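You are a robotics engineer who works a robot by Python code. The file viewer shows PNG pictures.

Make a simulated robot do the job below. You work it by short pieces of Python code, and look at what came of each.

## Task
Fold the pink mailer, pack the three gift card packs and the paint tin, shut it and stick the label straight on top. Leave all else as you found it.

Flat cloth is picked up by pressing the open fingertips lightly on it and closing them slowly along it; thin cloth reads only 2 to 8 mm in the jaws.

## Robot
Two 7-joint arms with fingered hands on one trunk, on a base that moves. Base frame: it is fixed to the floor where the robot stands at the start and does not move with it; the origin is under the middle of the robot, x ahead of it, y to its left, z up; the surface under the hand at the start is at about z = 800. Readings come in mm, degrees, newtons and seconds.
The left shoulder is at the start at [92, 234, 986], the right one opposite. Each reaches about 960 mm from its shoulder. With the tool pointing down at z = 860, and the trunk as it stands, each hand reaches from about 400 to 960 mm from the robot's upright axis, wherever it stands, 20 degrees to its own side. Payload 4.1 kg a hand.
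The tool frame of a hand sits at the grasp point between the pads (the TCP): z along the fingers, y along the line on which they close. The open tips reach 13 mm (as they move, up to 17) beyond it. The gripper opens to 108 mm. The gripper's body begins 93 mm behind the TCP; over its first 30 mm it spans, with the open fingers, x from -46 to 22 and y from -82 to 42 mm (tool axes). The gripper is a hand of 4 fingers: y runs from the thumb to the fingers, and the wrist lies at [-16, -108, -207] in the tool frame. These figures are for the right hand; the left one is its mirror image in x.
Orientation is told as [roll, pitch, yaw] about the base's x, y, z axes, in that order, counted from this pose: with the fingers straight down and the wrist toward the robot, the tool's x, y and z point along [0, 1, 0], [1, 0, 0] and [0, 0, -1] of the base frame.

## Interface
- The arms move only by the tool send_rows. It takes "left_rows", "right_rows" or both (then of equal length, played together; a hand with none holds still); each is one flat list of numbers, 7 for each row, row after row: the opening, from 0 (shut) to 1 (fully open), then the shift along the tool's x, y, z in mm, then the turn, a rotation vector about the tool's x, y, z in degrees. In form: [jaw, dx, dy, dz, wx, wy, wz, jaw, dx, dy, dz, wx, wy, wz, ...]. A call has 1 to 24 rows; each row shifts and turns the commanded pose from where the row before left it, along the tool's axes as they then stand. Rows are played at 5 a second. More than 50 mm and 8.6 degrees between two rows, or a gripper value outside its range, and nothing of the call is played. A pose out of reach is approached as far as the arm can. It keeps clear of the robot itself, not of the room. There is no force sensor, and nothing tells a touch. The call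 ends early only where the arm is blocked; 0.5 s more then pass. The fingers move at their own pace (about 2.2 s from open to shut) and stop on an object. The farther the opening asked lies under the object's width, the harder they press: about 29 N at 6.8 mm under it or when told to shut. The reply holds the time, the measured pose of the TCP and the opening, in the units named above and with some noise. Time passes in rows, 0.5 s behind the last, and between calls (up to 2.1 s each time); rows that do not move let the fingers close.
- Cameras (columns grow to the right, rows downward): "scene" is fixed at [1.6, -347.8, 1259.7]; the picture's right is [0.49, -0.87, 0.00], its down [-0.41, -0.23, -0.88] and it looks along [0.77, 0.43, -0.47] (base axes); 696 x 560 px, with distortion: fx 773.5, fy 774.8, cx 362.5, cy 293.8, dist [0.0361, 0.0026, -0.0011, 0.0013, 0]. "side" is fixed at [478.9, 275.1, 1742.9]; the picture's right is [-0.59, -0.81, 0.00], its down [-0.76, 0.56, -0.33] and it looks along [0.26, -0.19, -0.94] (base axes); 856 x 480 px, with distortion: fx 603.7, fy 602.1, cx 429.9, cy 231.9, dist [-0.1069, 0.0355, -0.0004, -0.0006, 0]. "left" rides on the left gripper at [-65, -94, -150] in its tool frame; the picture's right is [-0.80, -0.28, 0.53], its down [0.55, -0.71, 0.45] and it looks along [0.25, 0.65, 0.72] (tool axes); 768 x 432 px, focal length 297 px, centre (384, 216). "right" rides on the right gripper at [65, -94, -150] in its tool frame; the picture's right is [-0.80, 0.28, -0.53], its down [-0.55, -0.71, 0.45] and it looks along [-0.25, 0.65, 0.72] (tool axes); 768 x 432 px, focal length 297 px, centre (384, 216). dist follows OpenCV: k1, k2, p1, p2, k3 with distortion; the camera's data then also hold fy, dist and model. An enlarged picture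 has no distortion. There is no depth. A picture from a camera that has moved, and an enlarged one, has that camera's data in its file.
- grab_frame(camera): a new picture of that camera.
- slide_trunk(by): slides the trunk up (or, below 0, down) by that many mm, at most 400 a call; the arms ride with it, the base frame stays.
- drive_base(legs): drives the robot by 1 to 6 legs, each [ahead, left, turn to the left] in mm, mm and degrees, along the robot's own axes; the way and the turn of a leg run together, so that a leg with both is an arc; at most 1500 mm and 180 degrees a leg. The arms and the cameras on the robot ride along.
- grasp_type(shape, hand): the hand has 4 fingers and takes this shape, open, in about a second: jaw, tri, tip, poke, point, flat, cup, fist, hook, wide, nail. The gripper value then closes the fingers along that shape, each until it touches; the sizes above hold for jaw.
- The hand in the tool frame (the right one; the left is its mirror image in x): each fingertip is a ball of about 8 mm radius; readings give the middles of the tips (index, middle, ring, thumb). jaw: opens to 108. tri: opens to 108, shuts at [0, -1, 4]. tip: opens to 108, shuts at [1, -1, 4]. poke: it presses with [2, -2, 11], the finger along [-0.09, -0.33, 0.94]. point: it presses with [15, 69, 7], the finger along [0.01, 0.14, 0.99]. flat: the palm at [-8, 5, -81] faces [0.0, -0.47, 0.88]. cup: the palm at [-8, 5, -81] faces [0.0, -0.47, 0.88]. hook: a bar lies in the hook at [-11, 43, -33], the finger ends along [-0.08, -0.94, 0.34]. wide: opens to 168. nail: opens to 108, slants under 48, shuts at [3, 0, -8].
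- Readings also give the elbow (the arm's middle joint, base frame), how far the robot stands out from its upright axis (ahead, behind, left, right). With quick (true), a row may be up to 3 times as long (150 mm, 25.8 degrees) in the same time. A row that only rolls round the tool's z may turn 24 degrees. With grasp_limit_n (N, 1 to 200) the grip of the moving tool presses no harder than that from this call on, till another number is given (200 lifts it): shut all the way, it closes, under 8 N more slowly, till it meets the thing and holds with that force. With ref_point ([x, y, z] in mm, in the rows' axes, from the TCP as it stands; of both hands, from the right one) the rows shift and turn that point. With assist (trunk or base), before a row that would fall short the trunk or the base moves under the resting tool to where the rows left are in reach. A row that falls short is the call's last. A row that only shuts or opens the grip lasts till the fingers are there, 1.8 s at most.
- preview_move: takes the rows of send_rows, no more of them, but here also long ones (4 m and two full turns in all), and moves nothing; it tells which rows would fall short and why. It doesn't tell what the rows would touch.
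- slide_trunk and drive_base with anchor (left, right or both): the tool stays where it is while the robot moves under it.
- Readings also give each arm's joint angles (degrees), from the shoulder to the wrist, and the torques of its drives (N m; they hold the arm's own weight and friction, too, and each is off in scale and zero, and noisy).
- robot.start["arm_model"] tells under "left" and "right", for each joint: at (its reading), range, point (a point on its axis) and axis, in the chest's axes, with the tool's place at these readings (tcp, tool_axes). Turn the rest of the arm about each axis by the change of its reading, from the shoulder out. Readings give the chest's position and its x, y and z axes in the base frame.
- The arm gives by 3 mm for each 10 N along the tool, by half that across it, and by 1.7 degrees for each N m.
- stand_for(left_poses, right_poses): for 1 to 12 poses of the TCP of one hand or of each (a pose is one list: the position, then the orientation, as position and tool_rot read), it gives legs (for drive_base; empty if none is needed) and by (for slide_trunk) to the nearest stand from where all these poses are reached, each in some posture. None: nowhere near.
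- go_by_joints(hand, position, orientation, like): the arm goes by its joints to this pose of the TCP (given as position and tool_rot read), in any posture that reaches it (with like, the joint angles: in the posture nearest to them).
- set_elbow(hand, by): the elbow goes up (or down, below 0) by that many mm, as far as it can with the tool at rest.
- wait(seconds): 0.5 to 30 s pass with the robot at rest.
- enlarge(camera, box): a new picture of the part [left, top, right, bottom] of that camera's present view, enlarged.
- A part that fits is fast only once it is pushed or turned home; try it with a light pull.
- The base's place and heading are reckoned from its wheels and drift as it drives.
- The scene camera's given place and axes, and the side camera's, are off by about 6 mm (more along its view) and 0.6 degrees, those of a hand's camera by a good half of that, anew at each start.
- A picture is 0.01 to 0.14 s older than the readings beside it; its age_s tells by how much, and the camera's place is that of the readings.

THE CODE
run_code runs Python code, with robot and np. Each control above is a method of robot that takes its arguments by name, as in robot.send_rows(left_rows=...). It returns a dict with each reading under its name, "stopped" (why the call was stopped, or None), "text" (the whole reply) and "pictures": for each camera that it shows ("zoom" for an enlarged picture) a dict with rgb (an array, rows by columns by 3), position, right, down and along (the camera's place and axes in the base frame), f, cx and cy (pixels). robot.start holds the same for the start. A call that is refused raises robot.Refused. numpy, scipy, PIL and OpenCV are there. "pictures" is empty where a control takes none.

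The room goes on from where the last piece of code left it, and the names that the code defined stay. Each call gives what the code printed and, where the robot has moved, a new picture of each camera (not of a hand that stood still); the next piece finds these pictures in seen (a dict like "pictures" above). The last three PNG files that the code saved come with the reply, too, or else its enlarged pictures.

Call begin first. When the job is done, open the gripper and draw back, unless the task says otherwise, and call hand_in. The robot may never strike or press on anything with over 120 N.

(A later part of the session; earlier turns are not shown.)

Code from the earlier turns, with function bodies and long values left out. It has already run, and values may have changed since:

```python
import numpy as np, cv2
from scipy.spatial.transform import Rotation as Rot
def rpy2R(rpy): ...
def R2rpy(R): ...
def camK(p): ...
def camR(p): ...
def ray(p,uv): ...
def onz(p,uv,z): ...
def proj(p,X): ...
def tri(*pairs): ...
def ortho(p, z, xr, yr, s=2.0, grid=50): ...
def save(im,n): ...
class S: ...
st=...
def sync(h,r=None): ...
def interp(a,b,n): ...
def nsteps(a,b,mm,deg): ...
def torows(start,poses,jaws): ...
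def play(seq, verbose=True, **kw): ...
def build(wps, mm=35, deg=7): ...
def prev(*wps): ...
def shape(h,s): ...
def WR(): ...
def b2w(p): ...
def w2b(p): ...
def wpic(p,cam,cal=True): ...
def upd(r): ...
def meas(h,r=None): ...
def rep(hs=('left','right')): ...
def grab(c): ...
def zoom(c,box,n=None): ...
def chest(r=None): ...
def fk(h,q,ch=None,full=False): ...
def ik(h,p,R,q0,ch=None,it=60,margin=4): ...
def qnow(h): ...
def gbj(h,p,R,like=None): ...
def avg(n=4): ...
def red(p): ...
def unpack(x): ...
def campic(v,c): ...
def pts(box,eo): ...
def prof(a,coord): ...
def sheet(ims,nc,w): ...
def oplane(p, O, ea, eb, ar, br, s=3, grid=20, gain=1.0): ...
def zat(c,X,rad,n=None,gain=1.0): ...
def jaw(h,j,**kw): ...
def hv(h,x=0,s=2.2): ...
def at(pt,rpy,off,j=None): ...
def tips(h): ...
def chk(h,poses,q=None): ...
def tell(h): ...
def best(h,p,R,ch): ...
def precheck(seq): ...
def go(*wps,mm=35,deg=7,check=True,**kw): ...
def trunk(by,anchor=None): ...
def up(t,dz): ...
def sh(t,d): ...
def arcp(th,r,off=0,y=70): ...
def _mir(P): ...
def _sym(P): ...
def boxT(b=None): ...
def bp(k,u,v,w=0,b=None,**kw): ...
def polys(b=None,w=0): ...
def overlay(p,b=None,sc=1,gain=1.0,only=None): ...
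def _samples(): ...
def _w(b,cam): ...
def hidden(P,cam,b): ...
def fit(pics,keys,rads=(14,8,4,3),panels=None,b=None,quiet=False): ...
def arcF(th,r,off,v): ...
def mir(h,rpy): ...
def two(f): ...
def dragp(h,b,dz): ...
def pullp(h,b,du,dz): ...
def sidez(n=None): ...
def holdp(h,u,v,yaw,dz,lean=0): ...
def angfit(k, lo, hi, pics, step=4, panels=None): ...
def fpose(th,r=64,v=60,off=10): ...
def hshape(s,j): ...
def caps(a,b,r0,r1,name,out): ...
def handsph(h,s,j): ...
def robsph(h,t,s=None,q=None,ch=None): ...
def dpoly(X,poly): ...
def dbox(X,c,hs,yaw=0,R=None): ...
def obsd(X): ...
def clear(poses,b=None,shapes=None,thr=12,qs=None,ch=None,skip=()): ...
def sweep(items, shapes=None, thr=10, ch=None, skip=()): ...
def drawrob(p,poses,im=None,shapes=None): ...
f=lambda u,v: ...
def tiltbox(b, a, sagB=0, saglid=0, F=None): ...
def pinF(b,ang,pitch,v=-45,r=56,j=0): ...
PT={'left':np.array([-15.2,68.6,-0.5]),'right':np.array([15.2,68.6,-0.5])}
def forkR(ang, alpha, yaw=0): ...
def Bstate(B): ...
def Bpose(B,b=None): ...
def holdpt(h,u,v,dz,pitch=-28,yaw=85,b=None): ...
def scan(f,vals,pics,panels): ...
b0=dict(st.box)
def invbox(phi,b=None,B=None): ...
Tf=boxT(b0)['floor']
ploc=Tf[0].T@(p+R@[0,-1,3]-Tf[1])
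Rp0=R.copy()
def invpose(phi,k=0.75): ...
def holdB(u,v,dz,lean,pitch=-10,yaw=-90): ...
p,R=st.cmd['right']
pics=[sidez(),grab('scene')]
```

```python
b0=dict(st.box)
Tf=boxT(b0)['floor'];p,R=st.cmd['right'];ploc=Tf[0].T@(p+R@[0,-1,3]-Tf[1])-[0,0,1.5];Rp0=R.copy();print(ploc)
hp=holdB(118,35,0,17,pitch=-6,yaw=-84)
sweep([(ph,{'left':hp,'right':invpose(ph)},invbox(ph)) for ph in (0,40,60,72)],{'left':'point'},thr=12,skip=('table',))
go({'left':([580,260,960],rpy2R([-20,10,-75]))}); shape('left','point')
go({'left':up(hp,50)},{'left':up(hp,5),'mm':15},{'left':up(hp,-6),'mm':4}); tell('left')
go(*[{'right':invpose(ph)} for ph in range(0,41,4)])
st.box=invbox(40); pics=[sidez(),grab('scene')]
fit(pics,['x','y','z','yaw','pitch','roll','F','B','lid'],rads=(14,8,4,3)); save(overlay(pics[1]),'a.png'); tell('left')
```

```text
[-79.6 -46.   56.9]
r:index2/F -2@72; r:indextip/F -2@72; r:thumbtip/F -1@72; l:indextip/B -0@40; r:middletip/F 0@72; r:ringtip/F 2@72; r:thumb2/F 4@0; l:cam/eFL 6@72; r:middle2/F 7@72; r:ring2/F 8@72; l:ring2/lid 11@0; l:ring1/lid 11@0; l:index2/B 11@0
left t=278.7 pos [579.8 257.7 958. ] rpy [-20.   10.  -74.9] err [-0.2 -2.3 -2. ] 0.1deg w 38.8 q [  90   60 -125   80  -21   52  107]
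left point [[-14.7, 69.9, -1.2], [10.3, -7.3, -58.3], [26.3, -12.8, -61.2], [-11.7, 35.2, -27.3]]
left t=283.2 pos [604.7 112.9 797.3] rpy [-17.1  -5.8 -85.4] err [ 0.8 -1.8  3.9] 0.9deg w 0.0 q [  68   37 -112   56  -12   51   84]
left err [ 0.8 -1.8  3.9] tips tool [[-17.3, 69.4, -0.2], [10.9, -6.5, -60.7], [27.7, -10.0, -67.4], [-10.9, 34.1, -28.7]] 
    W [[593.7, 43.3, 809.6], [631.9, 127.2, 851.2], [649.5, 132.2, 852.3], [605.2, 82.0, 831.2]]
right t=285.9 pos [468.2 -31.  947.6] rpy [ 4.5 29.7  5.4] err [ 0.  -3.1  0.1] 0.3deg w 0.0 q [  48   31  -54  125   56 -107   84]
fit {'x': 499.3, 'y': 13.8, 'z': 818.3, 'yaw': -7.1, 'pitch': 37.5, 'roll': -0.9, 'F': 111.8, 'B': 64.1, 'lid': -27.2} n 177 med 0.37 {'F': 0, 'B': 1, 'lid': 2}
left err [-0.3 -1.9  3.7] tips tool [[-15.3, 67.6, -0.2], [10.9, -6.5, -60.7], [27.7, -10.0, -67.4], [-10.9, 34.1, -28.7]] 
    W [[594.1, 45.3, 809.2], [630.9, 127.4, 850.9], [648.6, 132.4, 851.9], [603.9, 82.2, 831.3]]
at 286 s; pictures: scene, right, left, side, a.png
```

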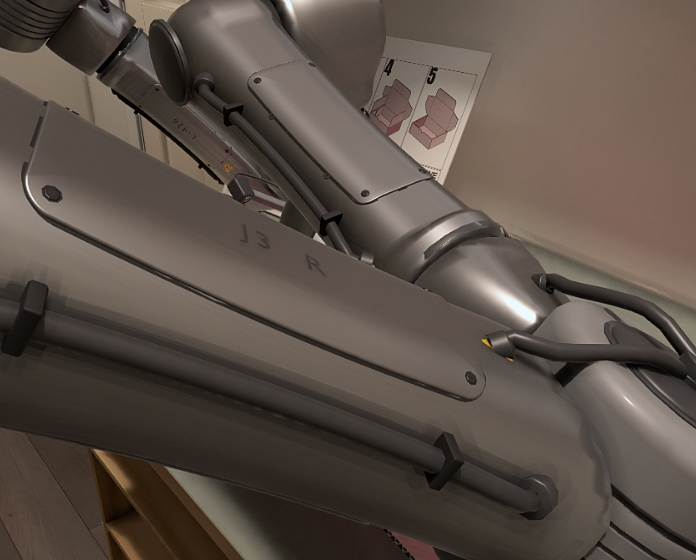

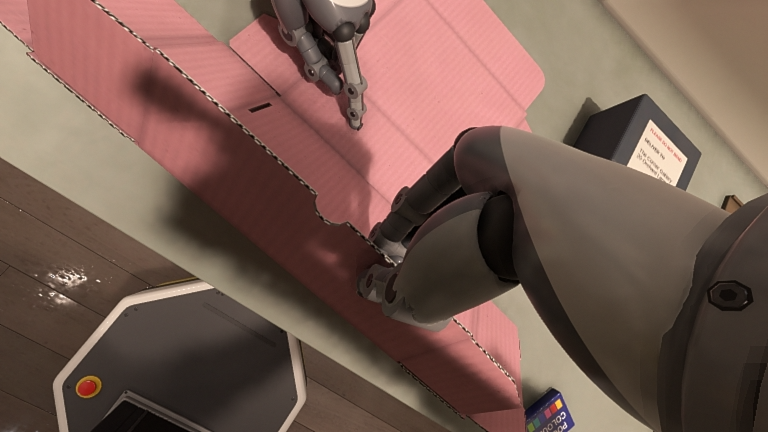

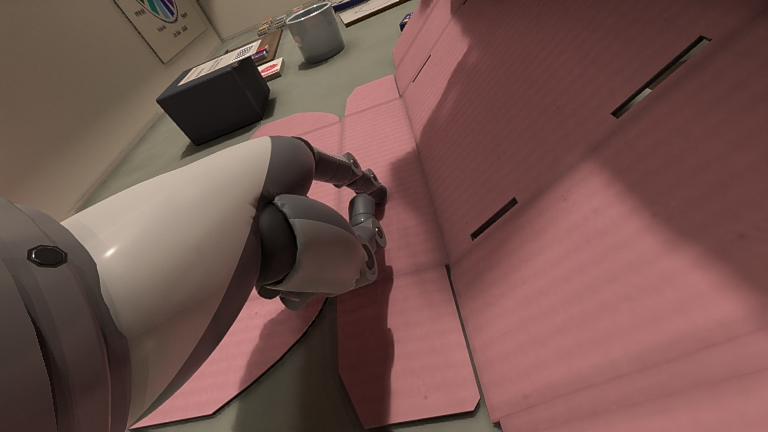

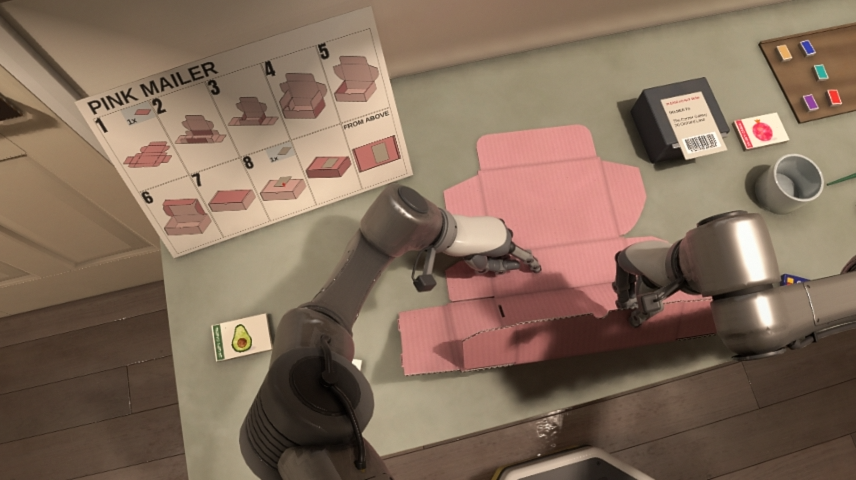

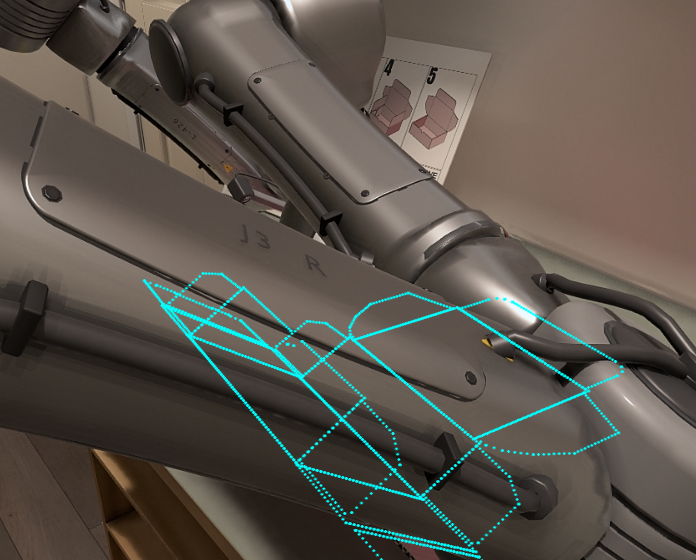

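```python
src=open('lib8.py').read()
src=src.replace("def fit(pics,keys,rads=(14,8,4,3),panels=None,b=None,quiet=False):\n    b=dict(b or st.box); RD=[]","def fit(pics,keys,rads=(14,8,4,3),panels=None,b=None,quiet=False,fn=None):\n    b=dict(b or st.box); RD=[]; fn=fn or (lambda q:q)")
src=src.replace("P,Tn,N=_w(b,p['position']);H,W=rn.shape","P,Tn,N=_w(fn(b),p['position']);H,W=rn.shape").replace("~hidden(P,p['position'],b)","~hidden(P,p['position'],fn(b))").replace("bb={**b,**dict(zip(keys,x))};","bb=fn({**b,**dict(zip(keys,x))});").replace("    st.box=b; return b","    st.box=fn(b); return b")
src=src.replace("zoom('side',[380,55,740,390],n)","zoom('side',[380,75,760,455],n)")
open('lib8.py','w').write(src);exec(src)
def finv(q): return invbox(q['phi'],{**q,'pitch':0,'roll':0,'B':0})
pics=[sidez(),grab('left'),grab('right')]
q=fit(pics,['x','y','yaw','phi','F'],b={**b0,'phi':40},fn=finv,rads=(14,8,4,3))
b0={**b0,'x':q['x'],'y':q['y'],'yaw':q['yaw']}
Tf=boxT(b0)['floor'];Tq=boxT(st.box)['floor'];p,R=st.cmd['right'];ploc=Tq[0].T@(p+R@[0,-1,3]-Tq[1]);print(ploc)
Rp0=Rot.from_rotvec(-Tf[0][:,1]*np.radians(q['phi']*.75)).as_matrix()@R
go(*[{'right':invpose(ph)} for ph in range(44,71,4)]+[{'right':invpose(70)}])
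pics=[sidez(),grab('left'),grab('right')]
q=fit(pics,['x','y','yaw','phi','F'],b={**q,'phi':70},fn=finv,rads=(14,8,4,3)); save(overlay(pics[0]),'a.png')
```

```text
fit {'x': 476.1, 'y': 15.3, 'yaw': -6.5, 'phi': 39.9, 'F': 107.7} n 354 med 0.60 {'F': 11}
[-78.6 -44.   58.1]
right t=288.0 pos [550.7 -39.6 969. ] rpy [11.5 52.  10. ] err [-1.  -2.2  1. ] 0.3deg w 0.0 q [  63   32  -55   93   87 -100   68]
fit {'x': 477.1, 'y': 15.5, 'yaw': -6.7, 'phi': 70.7, 'F': 87.2} n 404 med 0.62 {'F': 41}
at 288 s; pictures: scene, right, left, side, a.png
```

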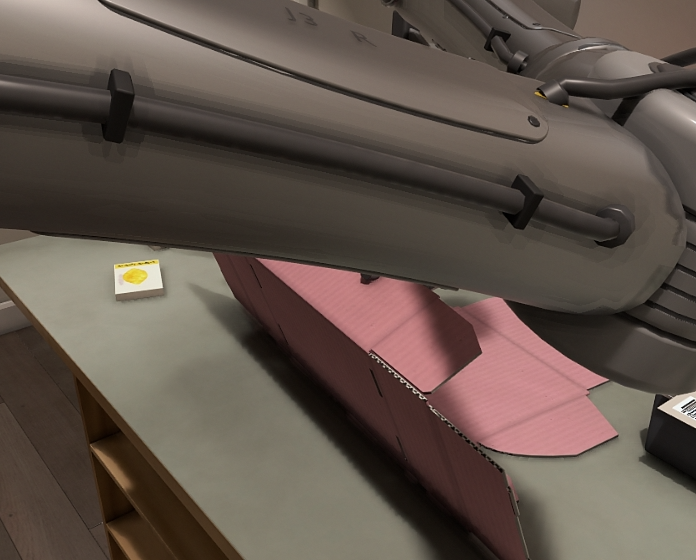

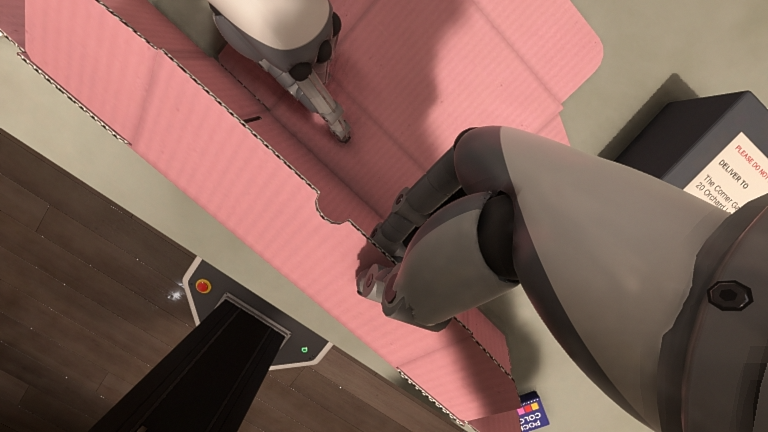

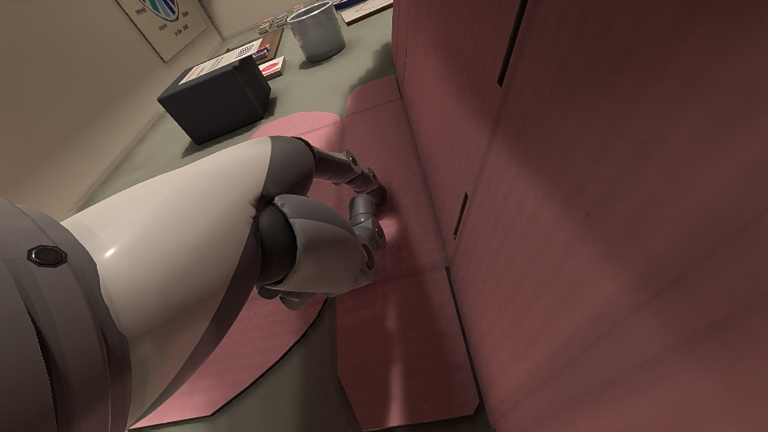

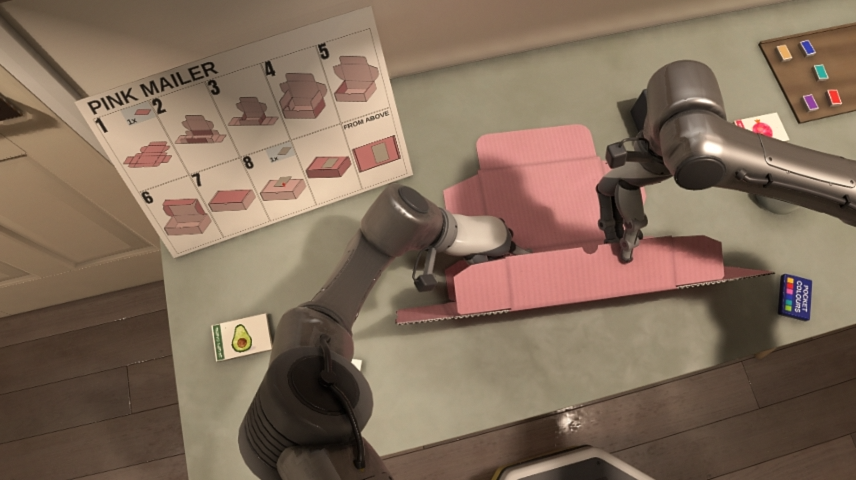

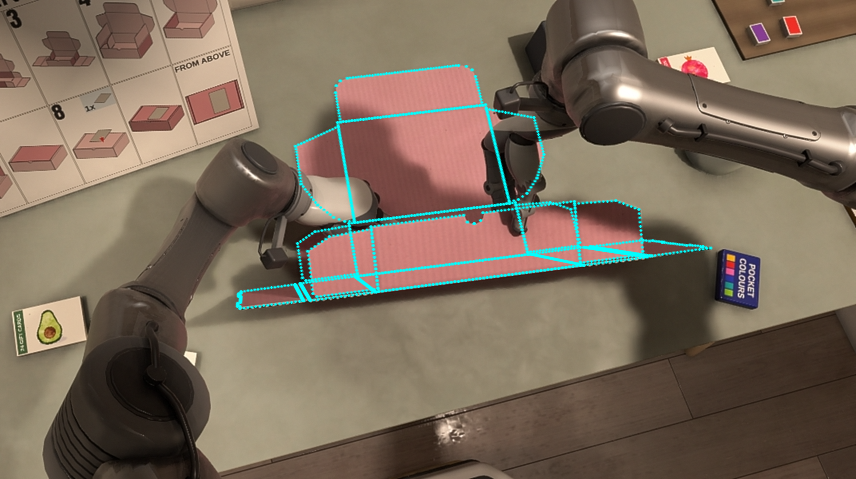

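```python
go(*[{'right':invpose(ph)} for ph in range(66,41,-4)],verbose=False)
t=st.cmd['left']
go({'left':sh(t,[5,10,25]),'mm':10},{'left':sh(t,[-10,190,150])})
go(*[{'right':invpose(ph)} for ph in list(range(38,0,-4))+[0]])
pics=[sidez(),grab('scene'),grab('right')]
st.box={**b0,'F':87}
scan(lambda a:{**b0,'F':87,'B':a,'lid':-(41-a)*0.4},np.arange(0,45),pics,['eBL','eBR','dL','dR','tuck'])
fit(pics,['x','y','yaw','F','B','lid','pitch','z'],rads=(10,6,4,3)); save(overlay(pics[1]),'a.png')
```

```text
left t=292.7 pos [594.6 303.7 944. ] rpy [-17.   -5.  -85.5] err [ 0.8 -1.   0.6] 0.1deg w 104.0 q [  79   63 -116   68  -14   66   82]
right t=295.4 pos [394.7 -20.9 861.7] rpy [-1.6  0.2  3.7] err [ 0.6 -1.5 -0.8] 0.2deg w 0.0 q [  47   31  -94  136    6 -107  105]
scan 33 4.03 vs 3.30
fit {'x': 474.2, 'y': 22.0, 'yaw': -3.4, 'F': 89.3, 'B': 29.0, 'lid': 0.6, 'pitch': -0.9, 'z': 802.1} n 501 med 0.71 {'F': 48, 'B': 0, 'lid': 3}
at 295 s; pictures: scene, right, left, side, a.png
```

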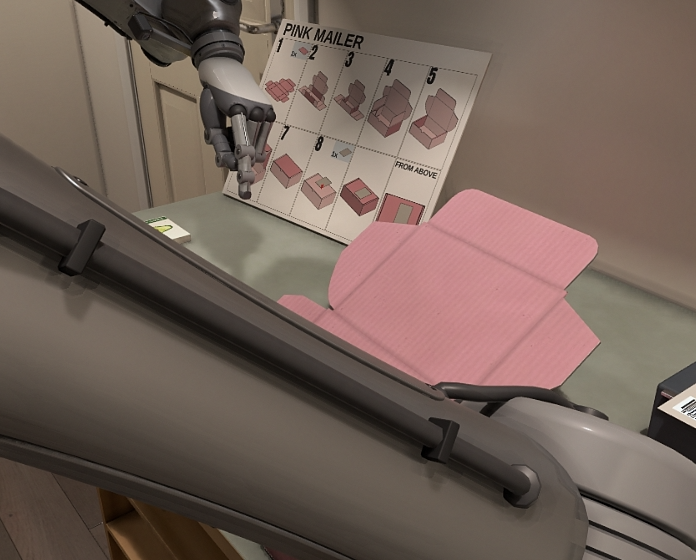

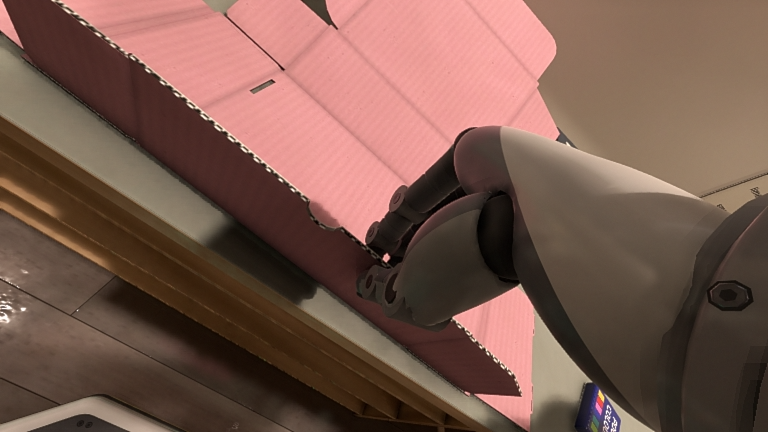

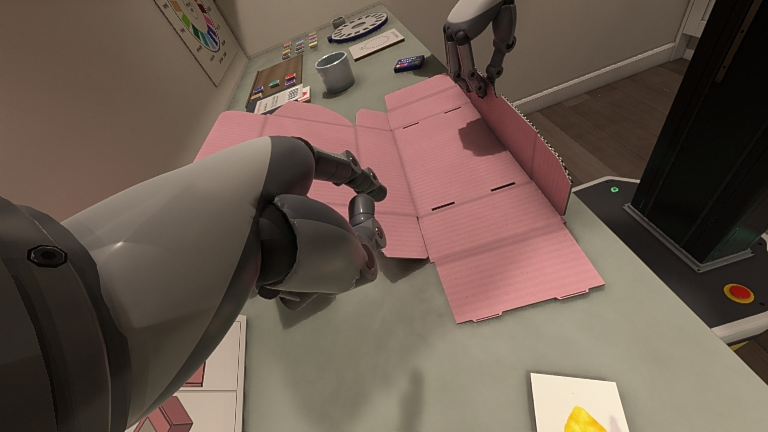

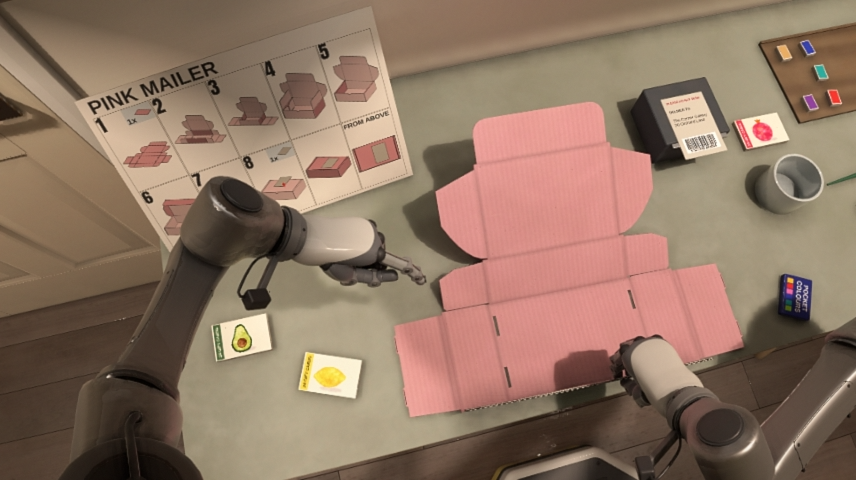

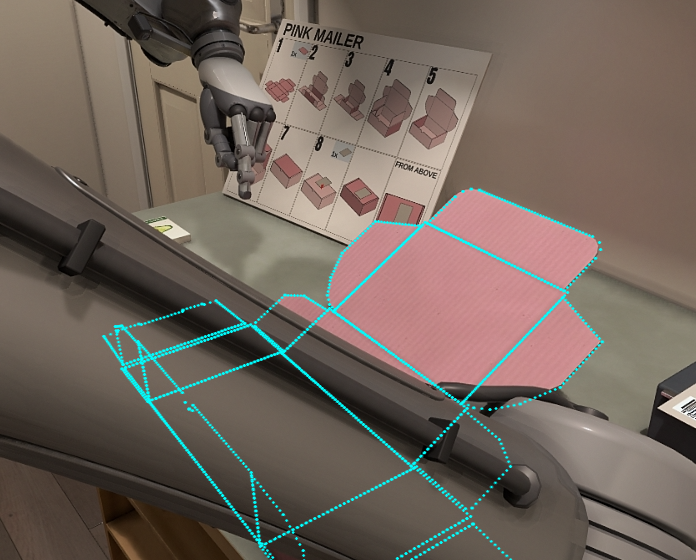

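```python
st.box.update(pitch=0,z=801.4,B=30,lid=0)
fit([sidez(),grab('scene'),grab('left')],['x','y','yaw','F','B'],rads=(6,4,3)); b0=dict(st.box)
def Bstate(B,dl=8,dd=6):
    f=np.clip((B-30)/30,0,1);return {**b0,'B':B,'lid':dl*f,'dL':dd*f}
def Bpose(B,b=None,j=0.2,back=0):
    b=b or Bstate(B);ang=B+b['lid'];R=forkR(np.interp(ang,[20,30,70,100,135],[22,30,66,92,118]),np.interp(B,[0,30,60,90,125],[30,28,5,-15,-25]),b['yaw'])
    return at(bp('dL',248,146,-9,b=b),R,[0,19,4+back],j)
def holdp(h,u,v,yaw,dz,lean=0,j=1.0,b=None):
    b=b or st.box
    R=Rot.from_euler('y',lean,degrees=True).as_matrix()@rpy2R([0,-1,yaw+b['yaw']])
    return at(bp('floor',u,v,b=b)*[1,1,0]+[0,0,802.7+dz],R,[-9*(1 if h=='right' else -1),0,11.5],j)
H1=holdp('right',-12,-50,85,0,-3)
sweep([(B,{'left':Bpose(B),'right':H1},Bstate(B)) for B in (30,45,60,75,85,90)],{'left':'jaw'},thr=10,skip=('table',))
H2=holdp('right',-30,-215,90,0,0,0.7)
sweep([(B,{'left':Bpose(B),'right':H2},Bstate(B)) for B in (90,105,122)],{'left':'jaw'},thr=10,skip=('table',))
t0_=at(bp('dL',248,146,0),Bpose(30)[1],[0,0,4],0.45)
back=lambda t,d:(t[0]-t[1][:,2]*d,)+tuple(t[1:])
shape('left','jaw')
go({'left':up(back(t0_,110),25)},{'left':back(t0_,55)},{'left':t0_,'mm':12})
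save(overlay(grab('scene')),'a.png')
```

```text
fit {'x': 474.4, 'y': 21.7, 'yaw': -3.3, 'F': 87.2, 'B': 30.9} n 519 med 0.80 {'F': 33, 'B': 1}
l:ringtip/dL -2@90; l:middletip/dL -1@90; l:indextip/dL -0@30; r:thumbtip/floor -0@30; r:indextip/floor 1@30; r:middletip/floor 2@30; l:index2/dL 2@30; r:thumbtip/oR 2@30; r:ringtip/floor 6@30; l:ring2/dL 7@85; l:middle2/dL 10@30
l:ringtip/dL -5@122; l:middletip/dL -2@122; r:thumbtip/iR 0@90; l:indextip/dL 1@90; r:middletip/oR 1@90; r:indextip/oR 1@90; r:ringtip/oR 5@90; l:index2/dL 5@90; l:ring2/dL 6@122; r:palm/dR 8@122; r:ring1/dR 8@122
left jaw [[-9.2, 62.9, 4.3], [9.7, 51.5, 4.7], [27.3, 54.1, 0.4], [5.9, -50.4, 3.6]]
left t=303.7 pos [703.9 158.  887.8] rpy [-118.2   59.9   -3.5] err [-0.7 -0.3 -0.9] 0.1deg w 49.3 q [ 51  54 -89  90  76  16 144]
at 304 s; pictures: scene, left, side, a.png
```

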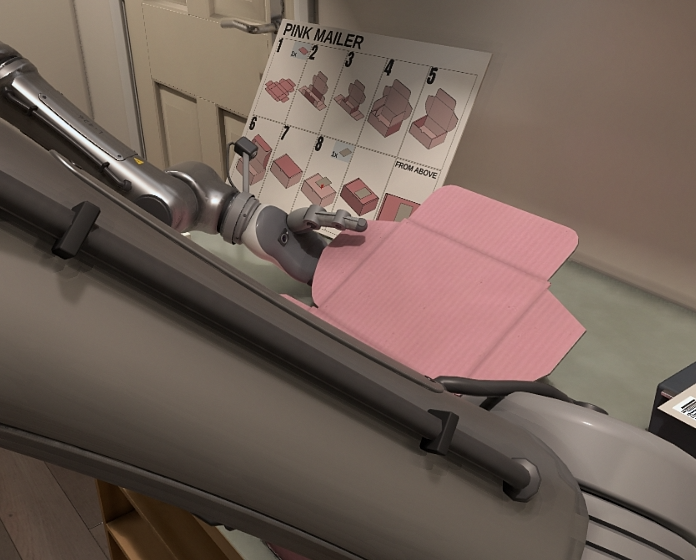

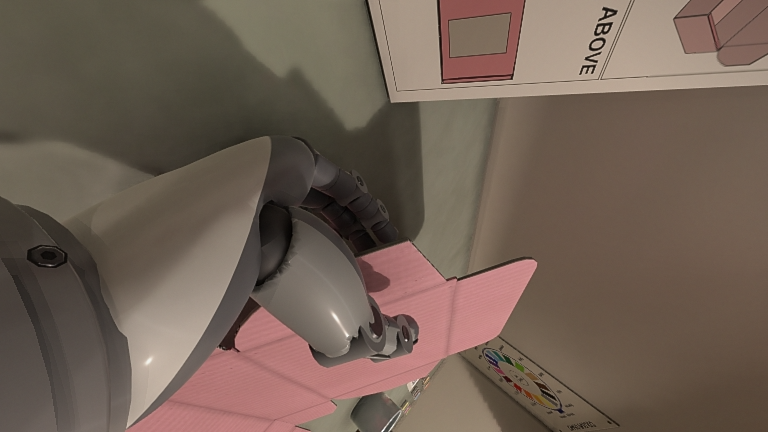

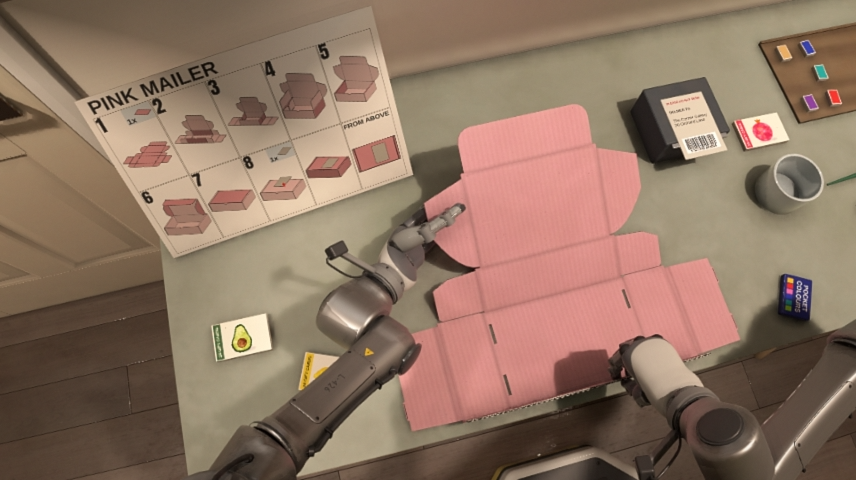

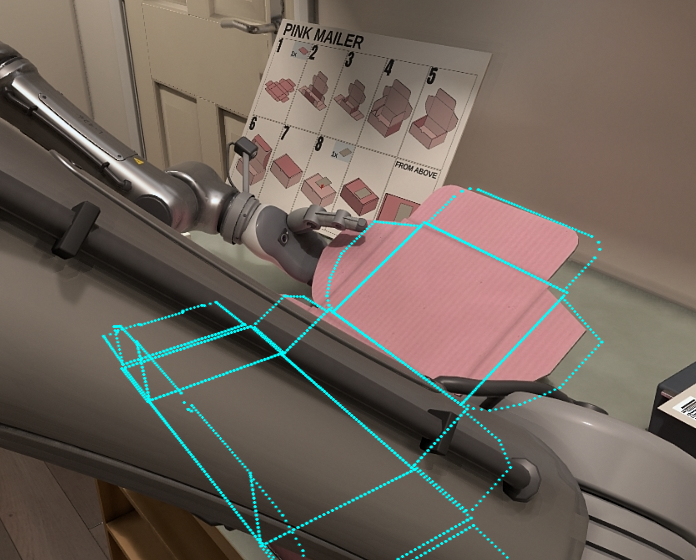

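```python
jaw('right',0.4); go({'right':up(st.cmd['right'],45)},mm=15,verbose=False)
st.box.update(yaw=0.7,x=471,y=27)
fit([sidez(),grab('scene'),grab('right')],['x','y','yaw','F','B'],rads=(14,8,4,3))
H1=holdp('right',-12,-50,85,0,-3)
go({'right':up(H1,100)},{'right':up(H1,5),'mm':20},{'right':up(H1,-6),'mm':4})
pics=[sidez(),grab('right')]
fit(pics,['x','y','yaw','F','B'],rads=(14,8,4,3)); save(overlay(pics[0]),'a.png'); b0=dict(st.box)
```

```text
right t=305.5 pos [395.1 -20.9 862.5] rpy [-1.6  0.3  3.7] err [ 1.  -1.5  0. ] 0.2deg w 42.9 q [  46   31  -95  135    6 -106  105]
fit {'x': 473.9, 'y': 21.4, 'yaw': -4.0, 'F': 83.2, 'B': 31.8} n 501 med 0.67 {'F': 75, 'B': 0}
right t=311.0 pos [448.7 -26.9 813.1] rpy [-3.  -1.9 81.1] err [-0.2 -0.5  5.4] 0.4deg w 103.2 q [  61   48 -104  120   24  -27   35]
fit {'x': 474.6, 'y': 21.6, 'yaw': -3.9, 'F': 83.2, 'B': 32.5} n 364 med 0.45 {'F': 83, 'B': 0}
at 311 s; pictures: scene, right, side, a.png
```

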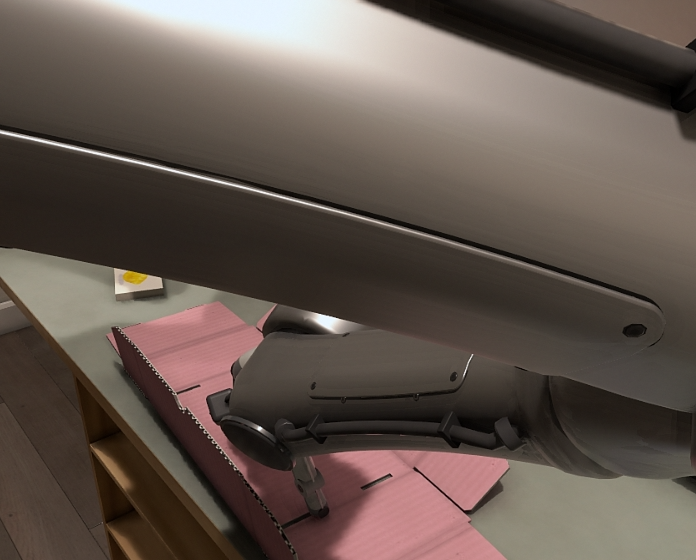

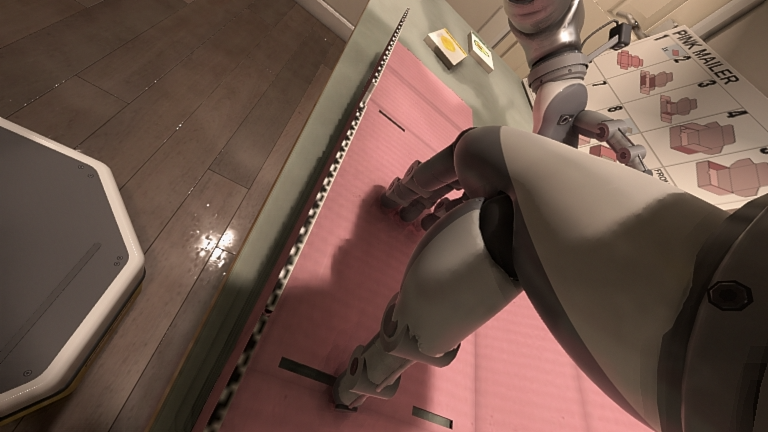

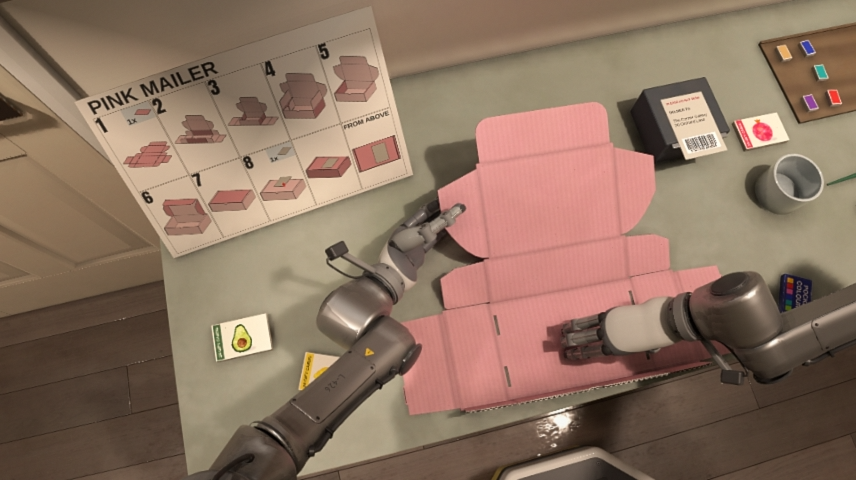

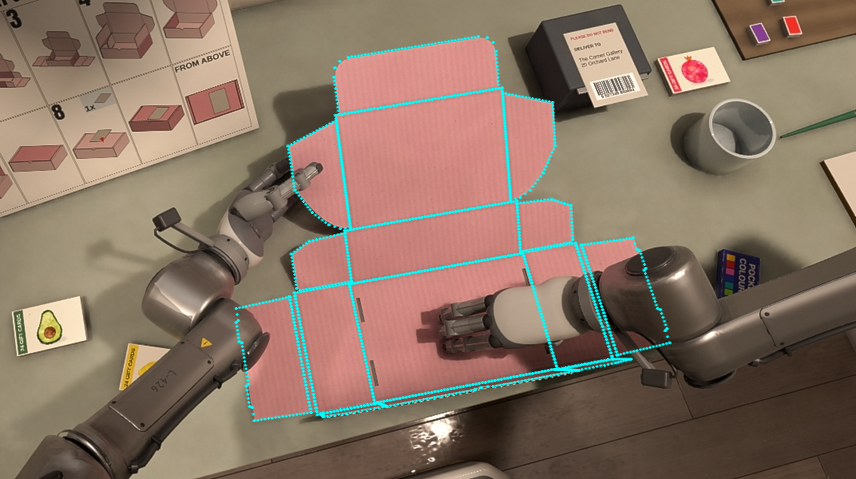

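```python
go({'left':Bpose(31)},mm=6,verbose=False)
go(*[{'left':Bpose(B)} for B in list(range(34,89,3))])
pics=[sidez(),grab('right'),grab('scene'),grab('left')]
st.box=Bstate(88); fit(pics,['B','lid','dL','x','y','yaw'],rads=(20,12,6,4,3)); save(overlay(pics[0]),'a.png')
```

```text
left t=316.9 pos [537.7 167.4 974.3] rpy [-76.    1.1  -3.8] err [-1.6 -0.8  0. ] 0.5deg w 23.0 q [ 25  69 -60 119  57   8  82]
fit {'B': 90.0, 'lid': 5.7, 'dL': 7.6, 'x': 474.0, 'y': 22.7, 'yaw': -3.8} n 654 med 0.53 {'B': 3, 'lid': 1, 'dL': 26}
at 318 s; pictures: scene, left, side, a.png
```

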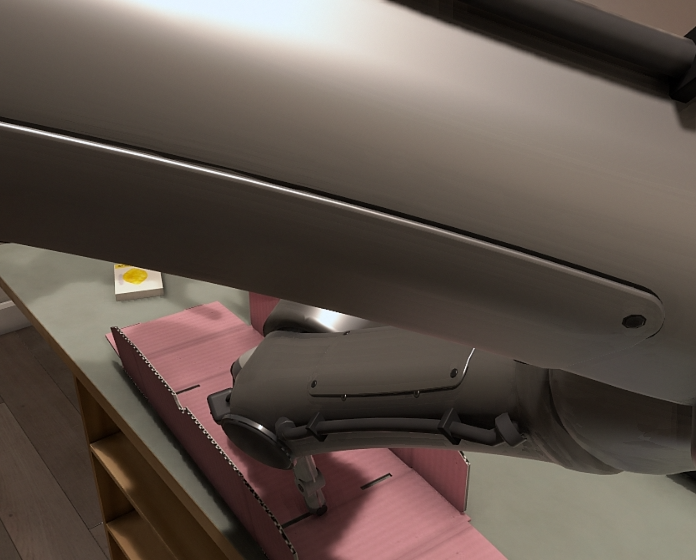

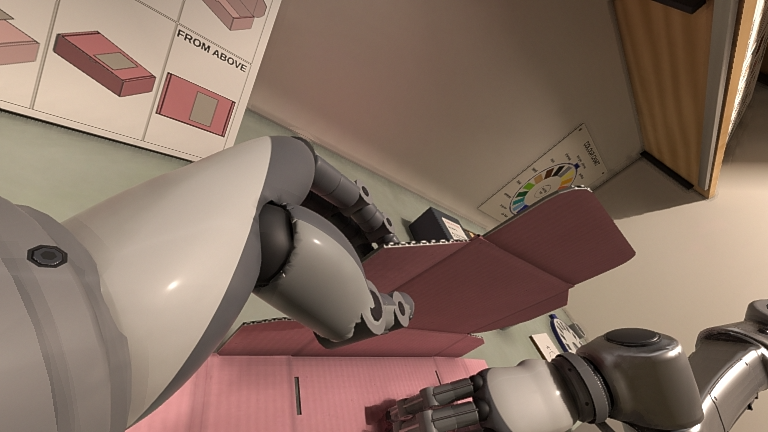

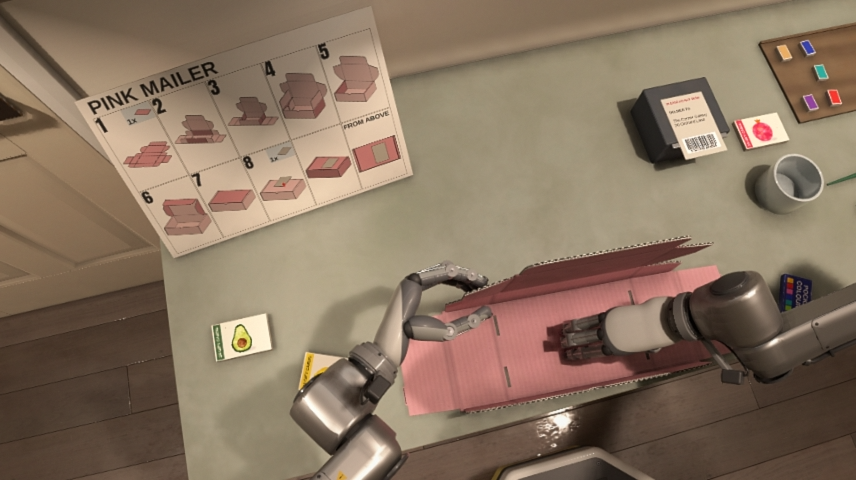

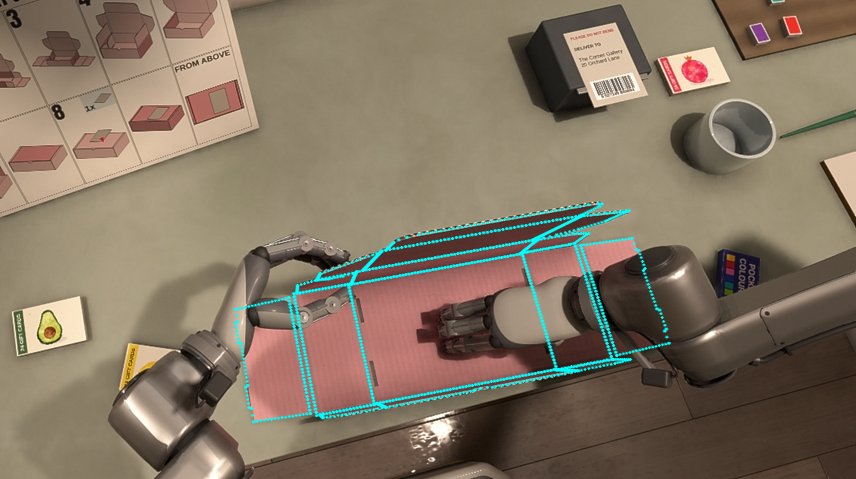

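```python
def Bstate(B,dl=6,dd=7):
    f=np.clip((B-60)/28,0,1);return {**b0,'B':B,'lid':dl*f,'dL':dd*f}
go(*[{'left':Bpose(B)} for B in list(range(84,67,-4))],verbose=False)
H2=holdp('right',-28,-215,90,0,0,0.7,b=b0)
go({'right':up(st.cmd['right'],30),'mm':10},{'right':up(H2,25)},{'right':up(H2,4),'mm':10},{'right':up(H2,-6),'mm':4})
sweep([(B,{'left':Bpose(B),'right':H2},Bstate(B)) for B in (90,105,118)],thr=10,skip=('table',))
go(*[{'left':Bpose(B)} for B in list(range(70,117,3))+[117]])
pics=[sidez(),grab('right'),grab('scene'),grab('left')]
st.box=Bstate(119); fit(pics,['B','lid','dL','x','y','yaw'],rads=(20,12,6,4,3)); save(overlay(pics[0]),'a.png')
go(*[{'left':Bpose(B,b={**b0,'B':B,'lid':0,'dL':0},j=0.2)} for B in list(range(121,96,-4))]+[{'left':Bpose(B,b={**b0,'B':B,'lid':0,'dL':0},j=0.2)} for B in (93,89,86)])
jaw('left',0.5)
pics=[sidez(),grab('right'),grab('scene'),grab('left')]
scan(lambda a:{**st.box,'B':a,'lid':0,'dL':0},np.arange(70,110),pics,['eBL','eBR','dL','dR','tuck'])
fit(pics,['B','lid','dL','x','y','yaw'],rads=(10,6,4,3)); save(overlay(pics[3]),'b.png')
```

```text
right t=324.6 pos [ 423.5 -191.5  815.5] rpy [-0.1 -0.5 86.1] err [ 0.4 -0.9  7.3] 0.5deg w 76.3 q [  71   67 -123  123   34   -6   17]
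l:ringtip/dL -4@118; l:middletip/dL -2@118; r:thumbtip/iR 0@90; l:indextip/dL 1@90; r:middletip/oR 1@90; r:indextip/oR 1@90; r:ringtip/oR 5@90; l:index2/dL 5@90; l:ring2/dL 6@118
left t=329.1 pos [457.9 173.4 944.9] rpy [-67.3 -19.4  -4.2] err [-1.7 -0.1 -1.7] 0.5deg w 22.4 q [  0  63 -44 125  44   9  58]
fit {'B': 115.9, 'lid': 5.7, 'dL': 7.3, 'x': 468.9, 'y': 22.2, 'yaw': -1.9} n 874 med 0.68 {'B': 33, 'lid': 1, 'dL': 30}
left t=331.7 pos [562.5 166.5 973.8] rpy [-77.7   9.9  -3.9] err [-0.9  0.6 -2.2] 0.2deg w 22.5 q [ 42  72 -78 117  70  11  84]
left t=332.8 pos [562.4 166.2 973.5] rpy [-77.6   9.9  -3.9] err [-1.1  0.3 -2.5] 0.2deg w 51.8 q [ 42  72 -77 117  70  11  84]
scan 78 15.40 vs 6.33
fit {'B': 77.1, 'lid': 1.5, 'dL': 1.1, 'x': 469.0, 'y': 22.2, 'yaw': -1.8} n 810 med 0.70 {'B': 3, 'lid': 2, 'dL': 59}
at 333 s; pictures: scene, right, left, side, a.png, b.png
```

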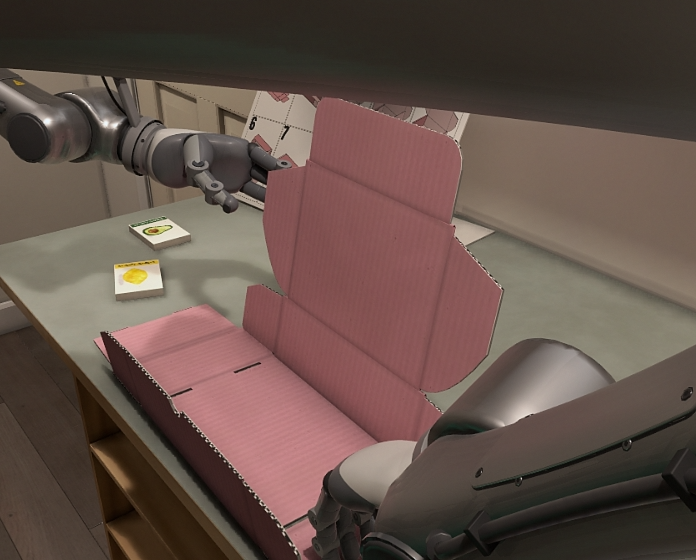

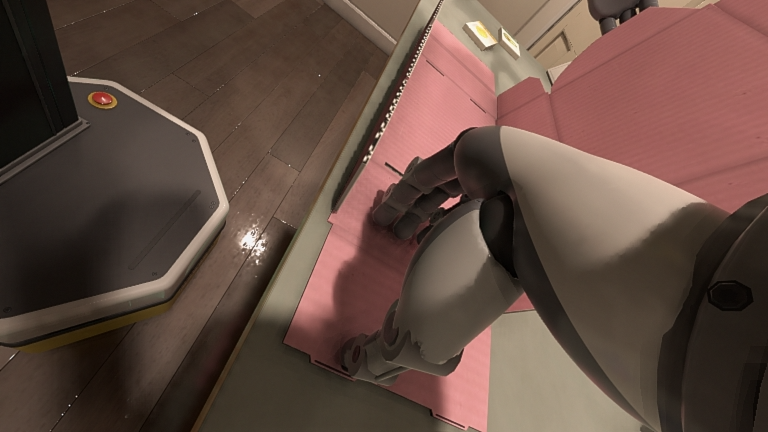

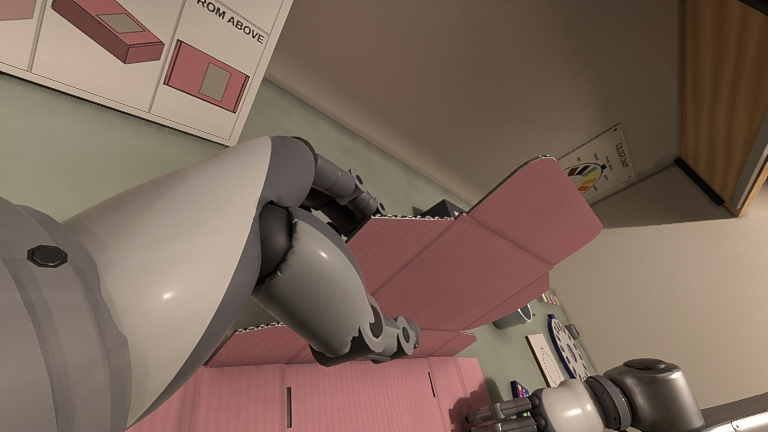

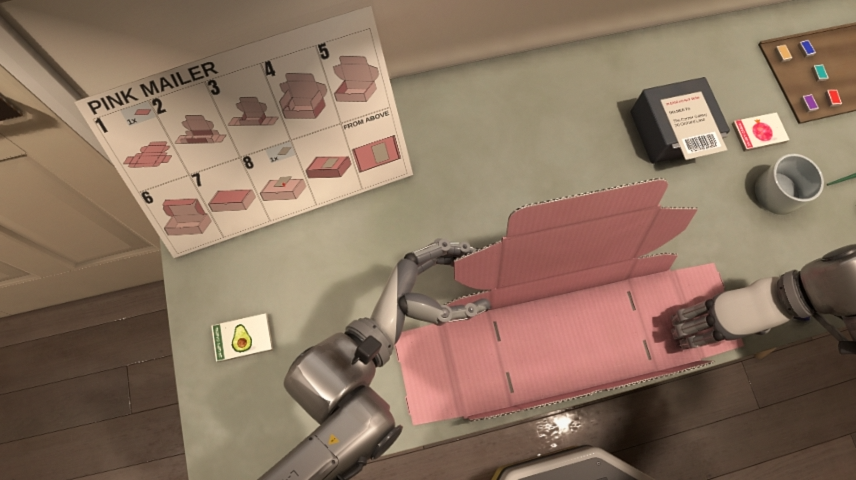

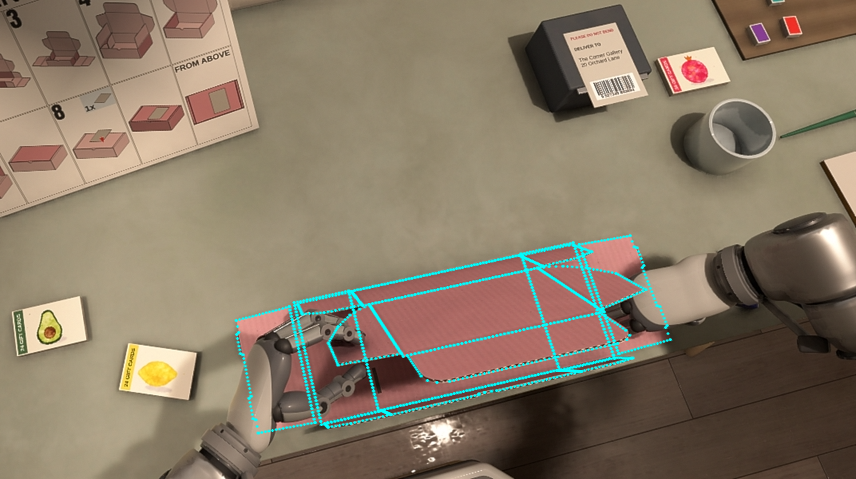

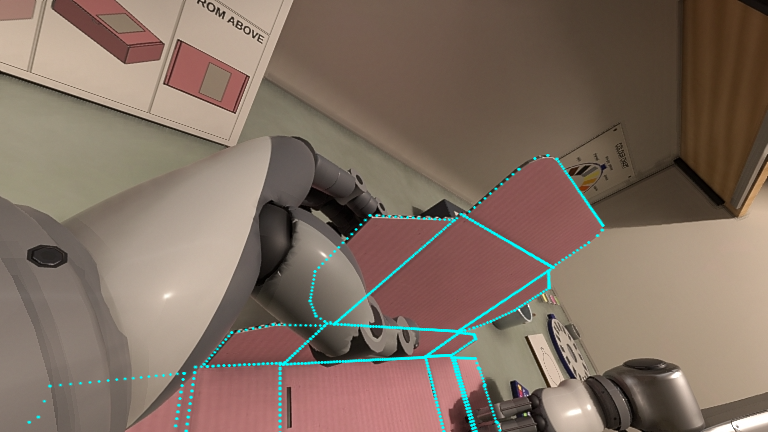

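```python
b0.update(x=st.box['x'],y=st.box['y'],yaw=st.box['yaw'])
go(*[{'left':Bpose(B,b={**b0,'B':B,'lid':0,'dL':0},j=0.5)} for B in (80,77,74)])
pics=[sidez(),grab('right'),grab('scene'),grab('left')]
scan(lambda a:{**st.box,'B':a,'lid':0,'dL':0},np.arange(50,100),pics,['eBL','eBR','dL','dR','tuck'])
fit(pics,['B','lid','dL','F','x','y','yaw'],rads=(10,6,4,3))
```

```text
left t=334.0 pos [587.1 168.1 969.3] rpy [-85.4  20.4  -2. ] err [-1.3 -0.4 -1.4] 0.4deg w 51.8 q [ 48  70 -85 112  69  16  99]
scan 78 14.99 vs 5.76
fit {'B': 77.2, 'lid': 1.3, 'dL': 1.0, 'F': 82.6, 'x': 469.4, 'y': 22.3, 'yaw': -1.8} n 798 med 0.68 {'B': 0, 'lid': 4, 'dL': 59, 'F': 83}
at 334 s; pictures: scene, left, side, 469_zoom.png
```

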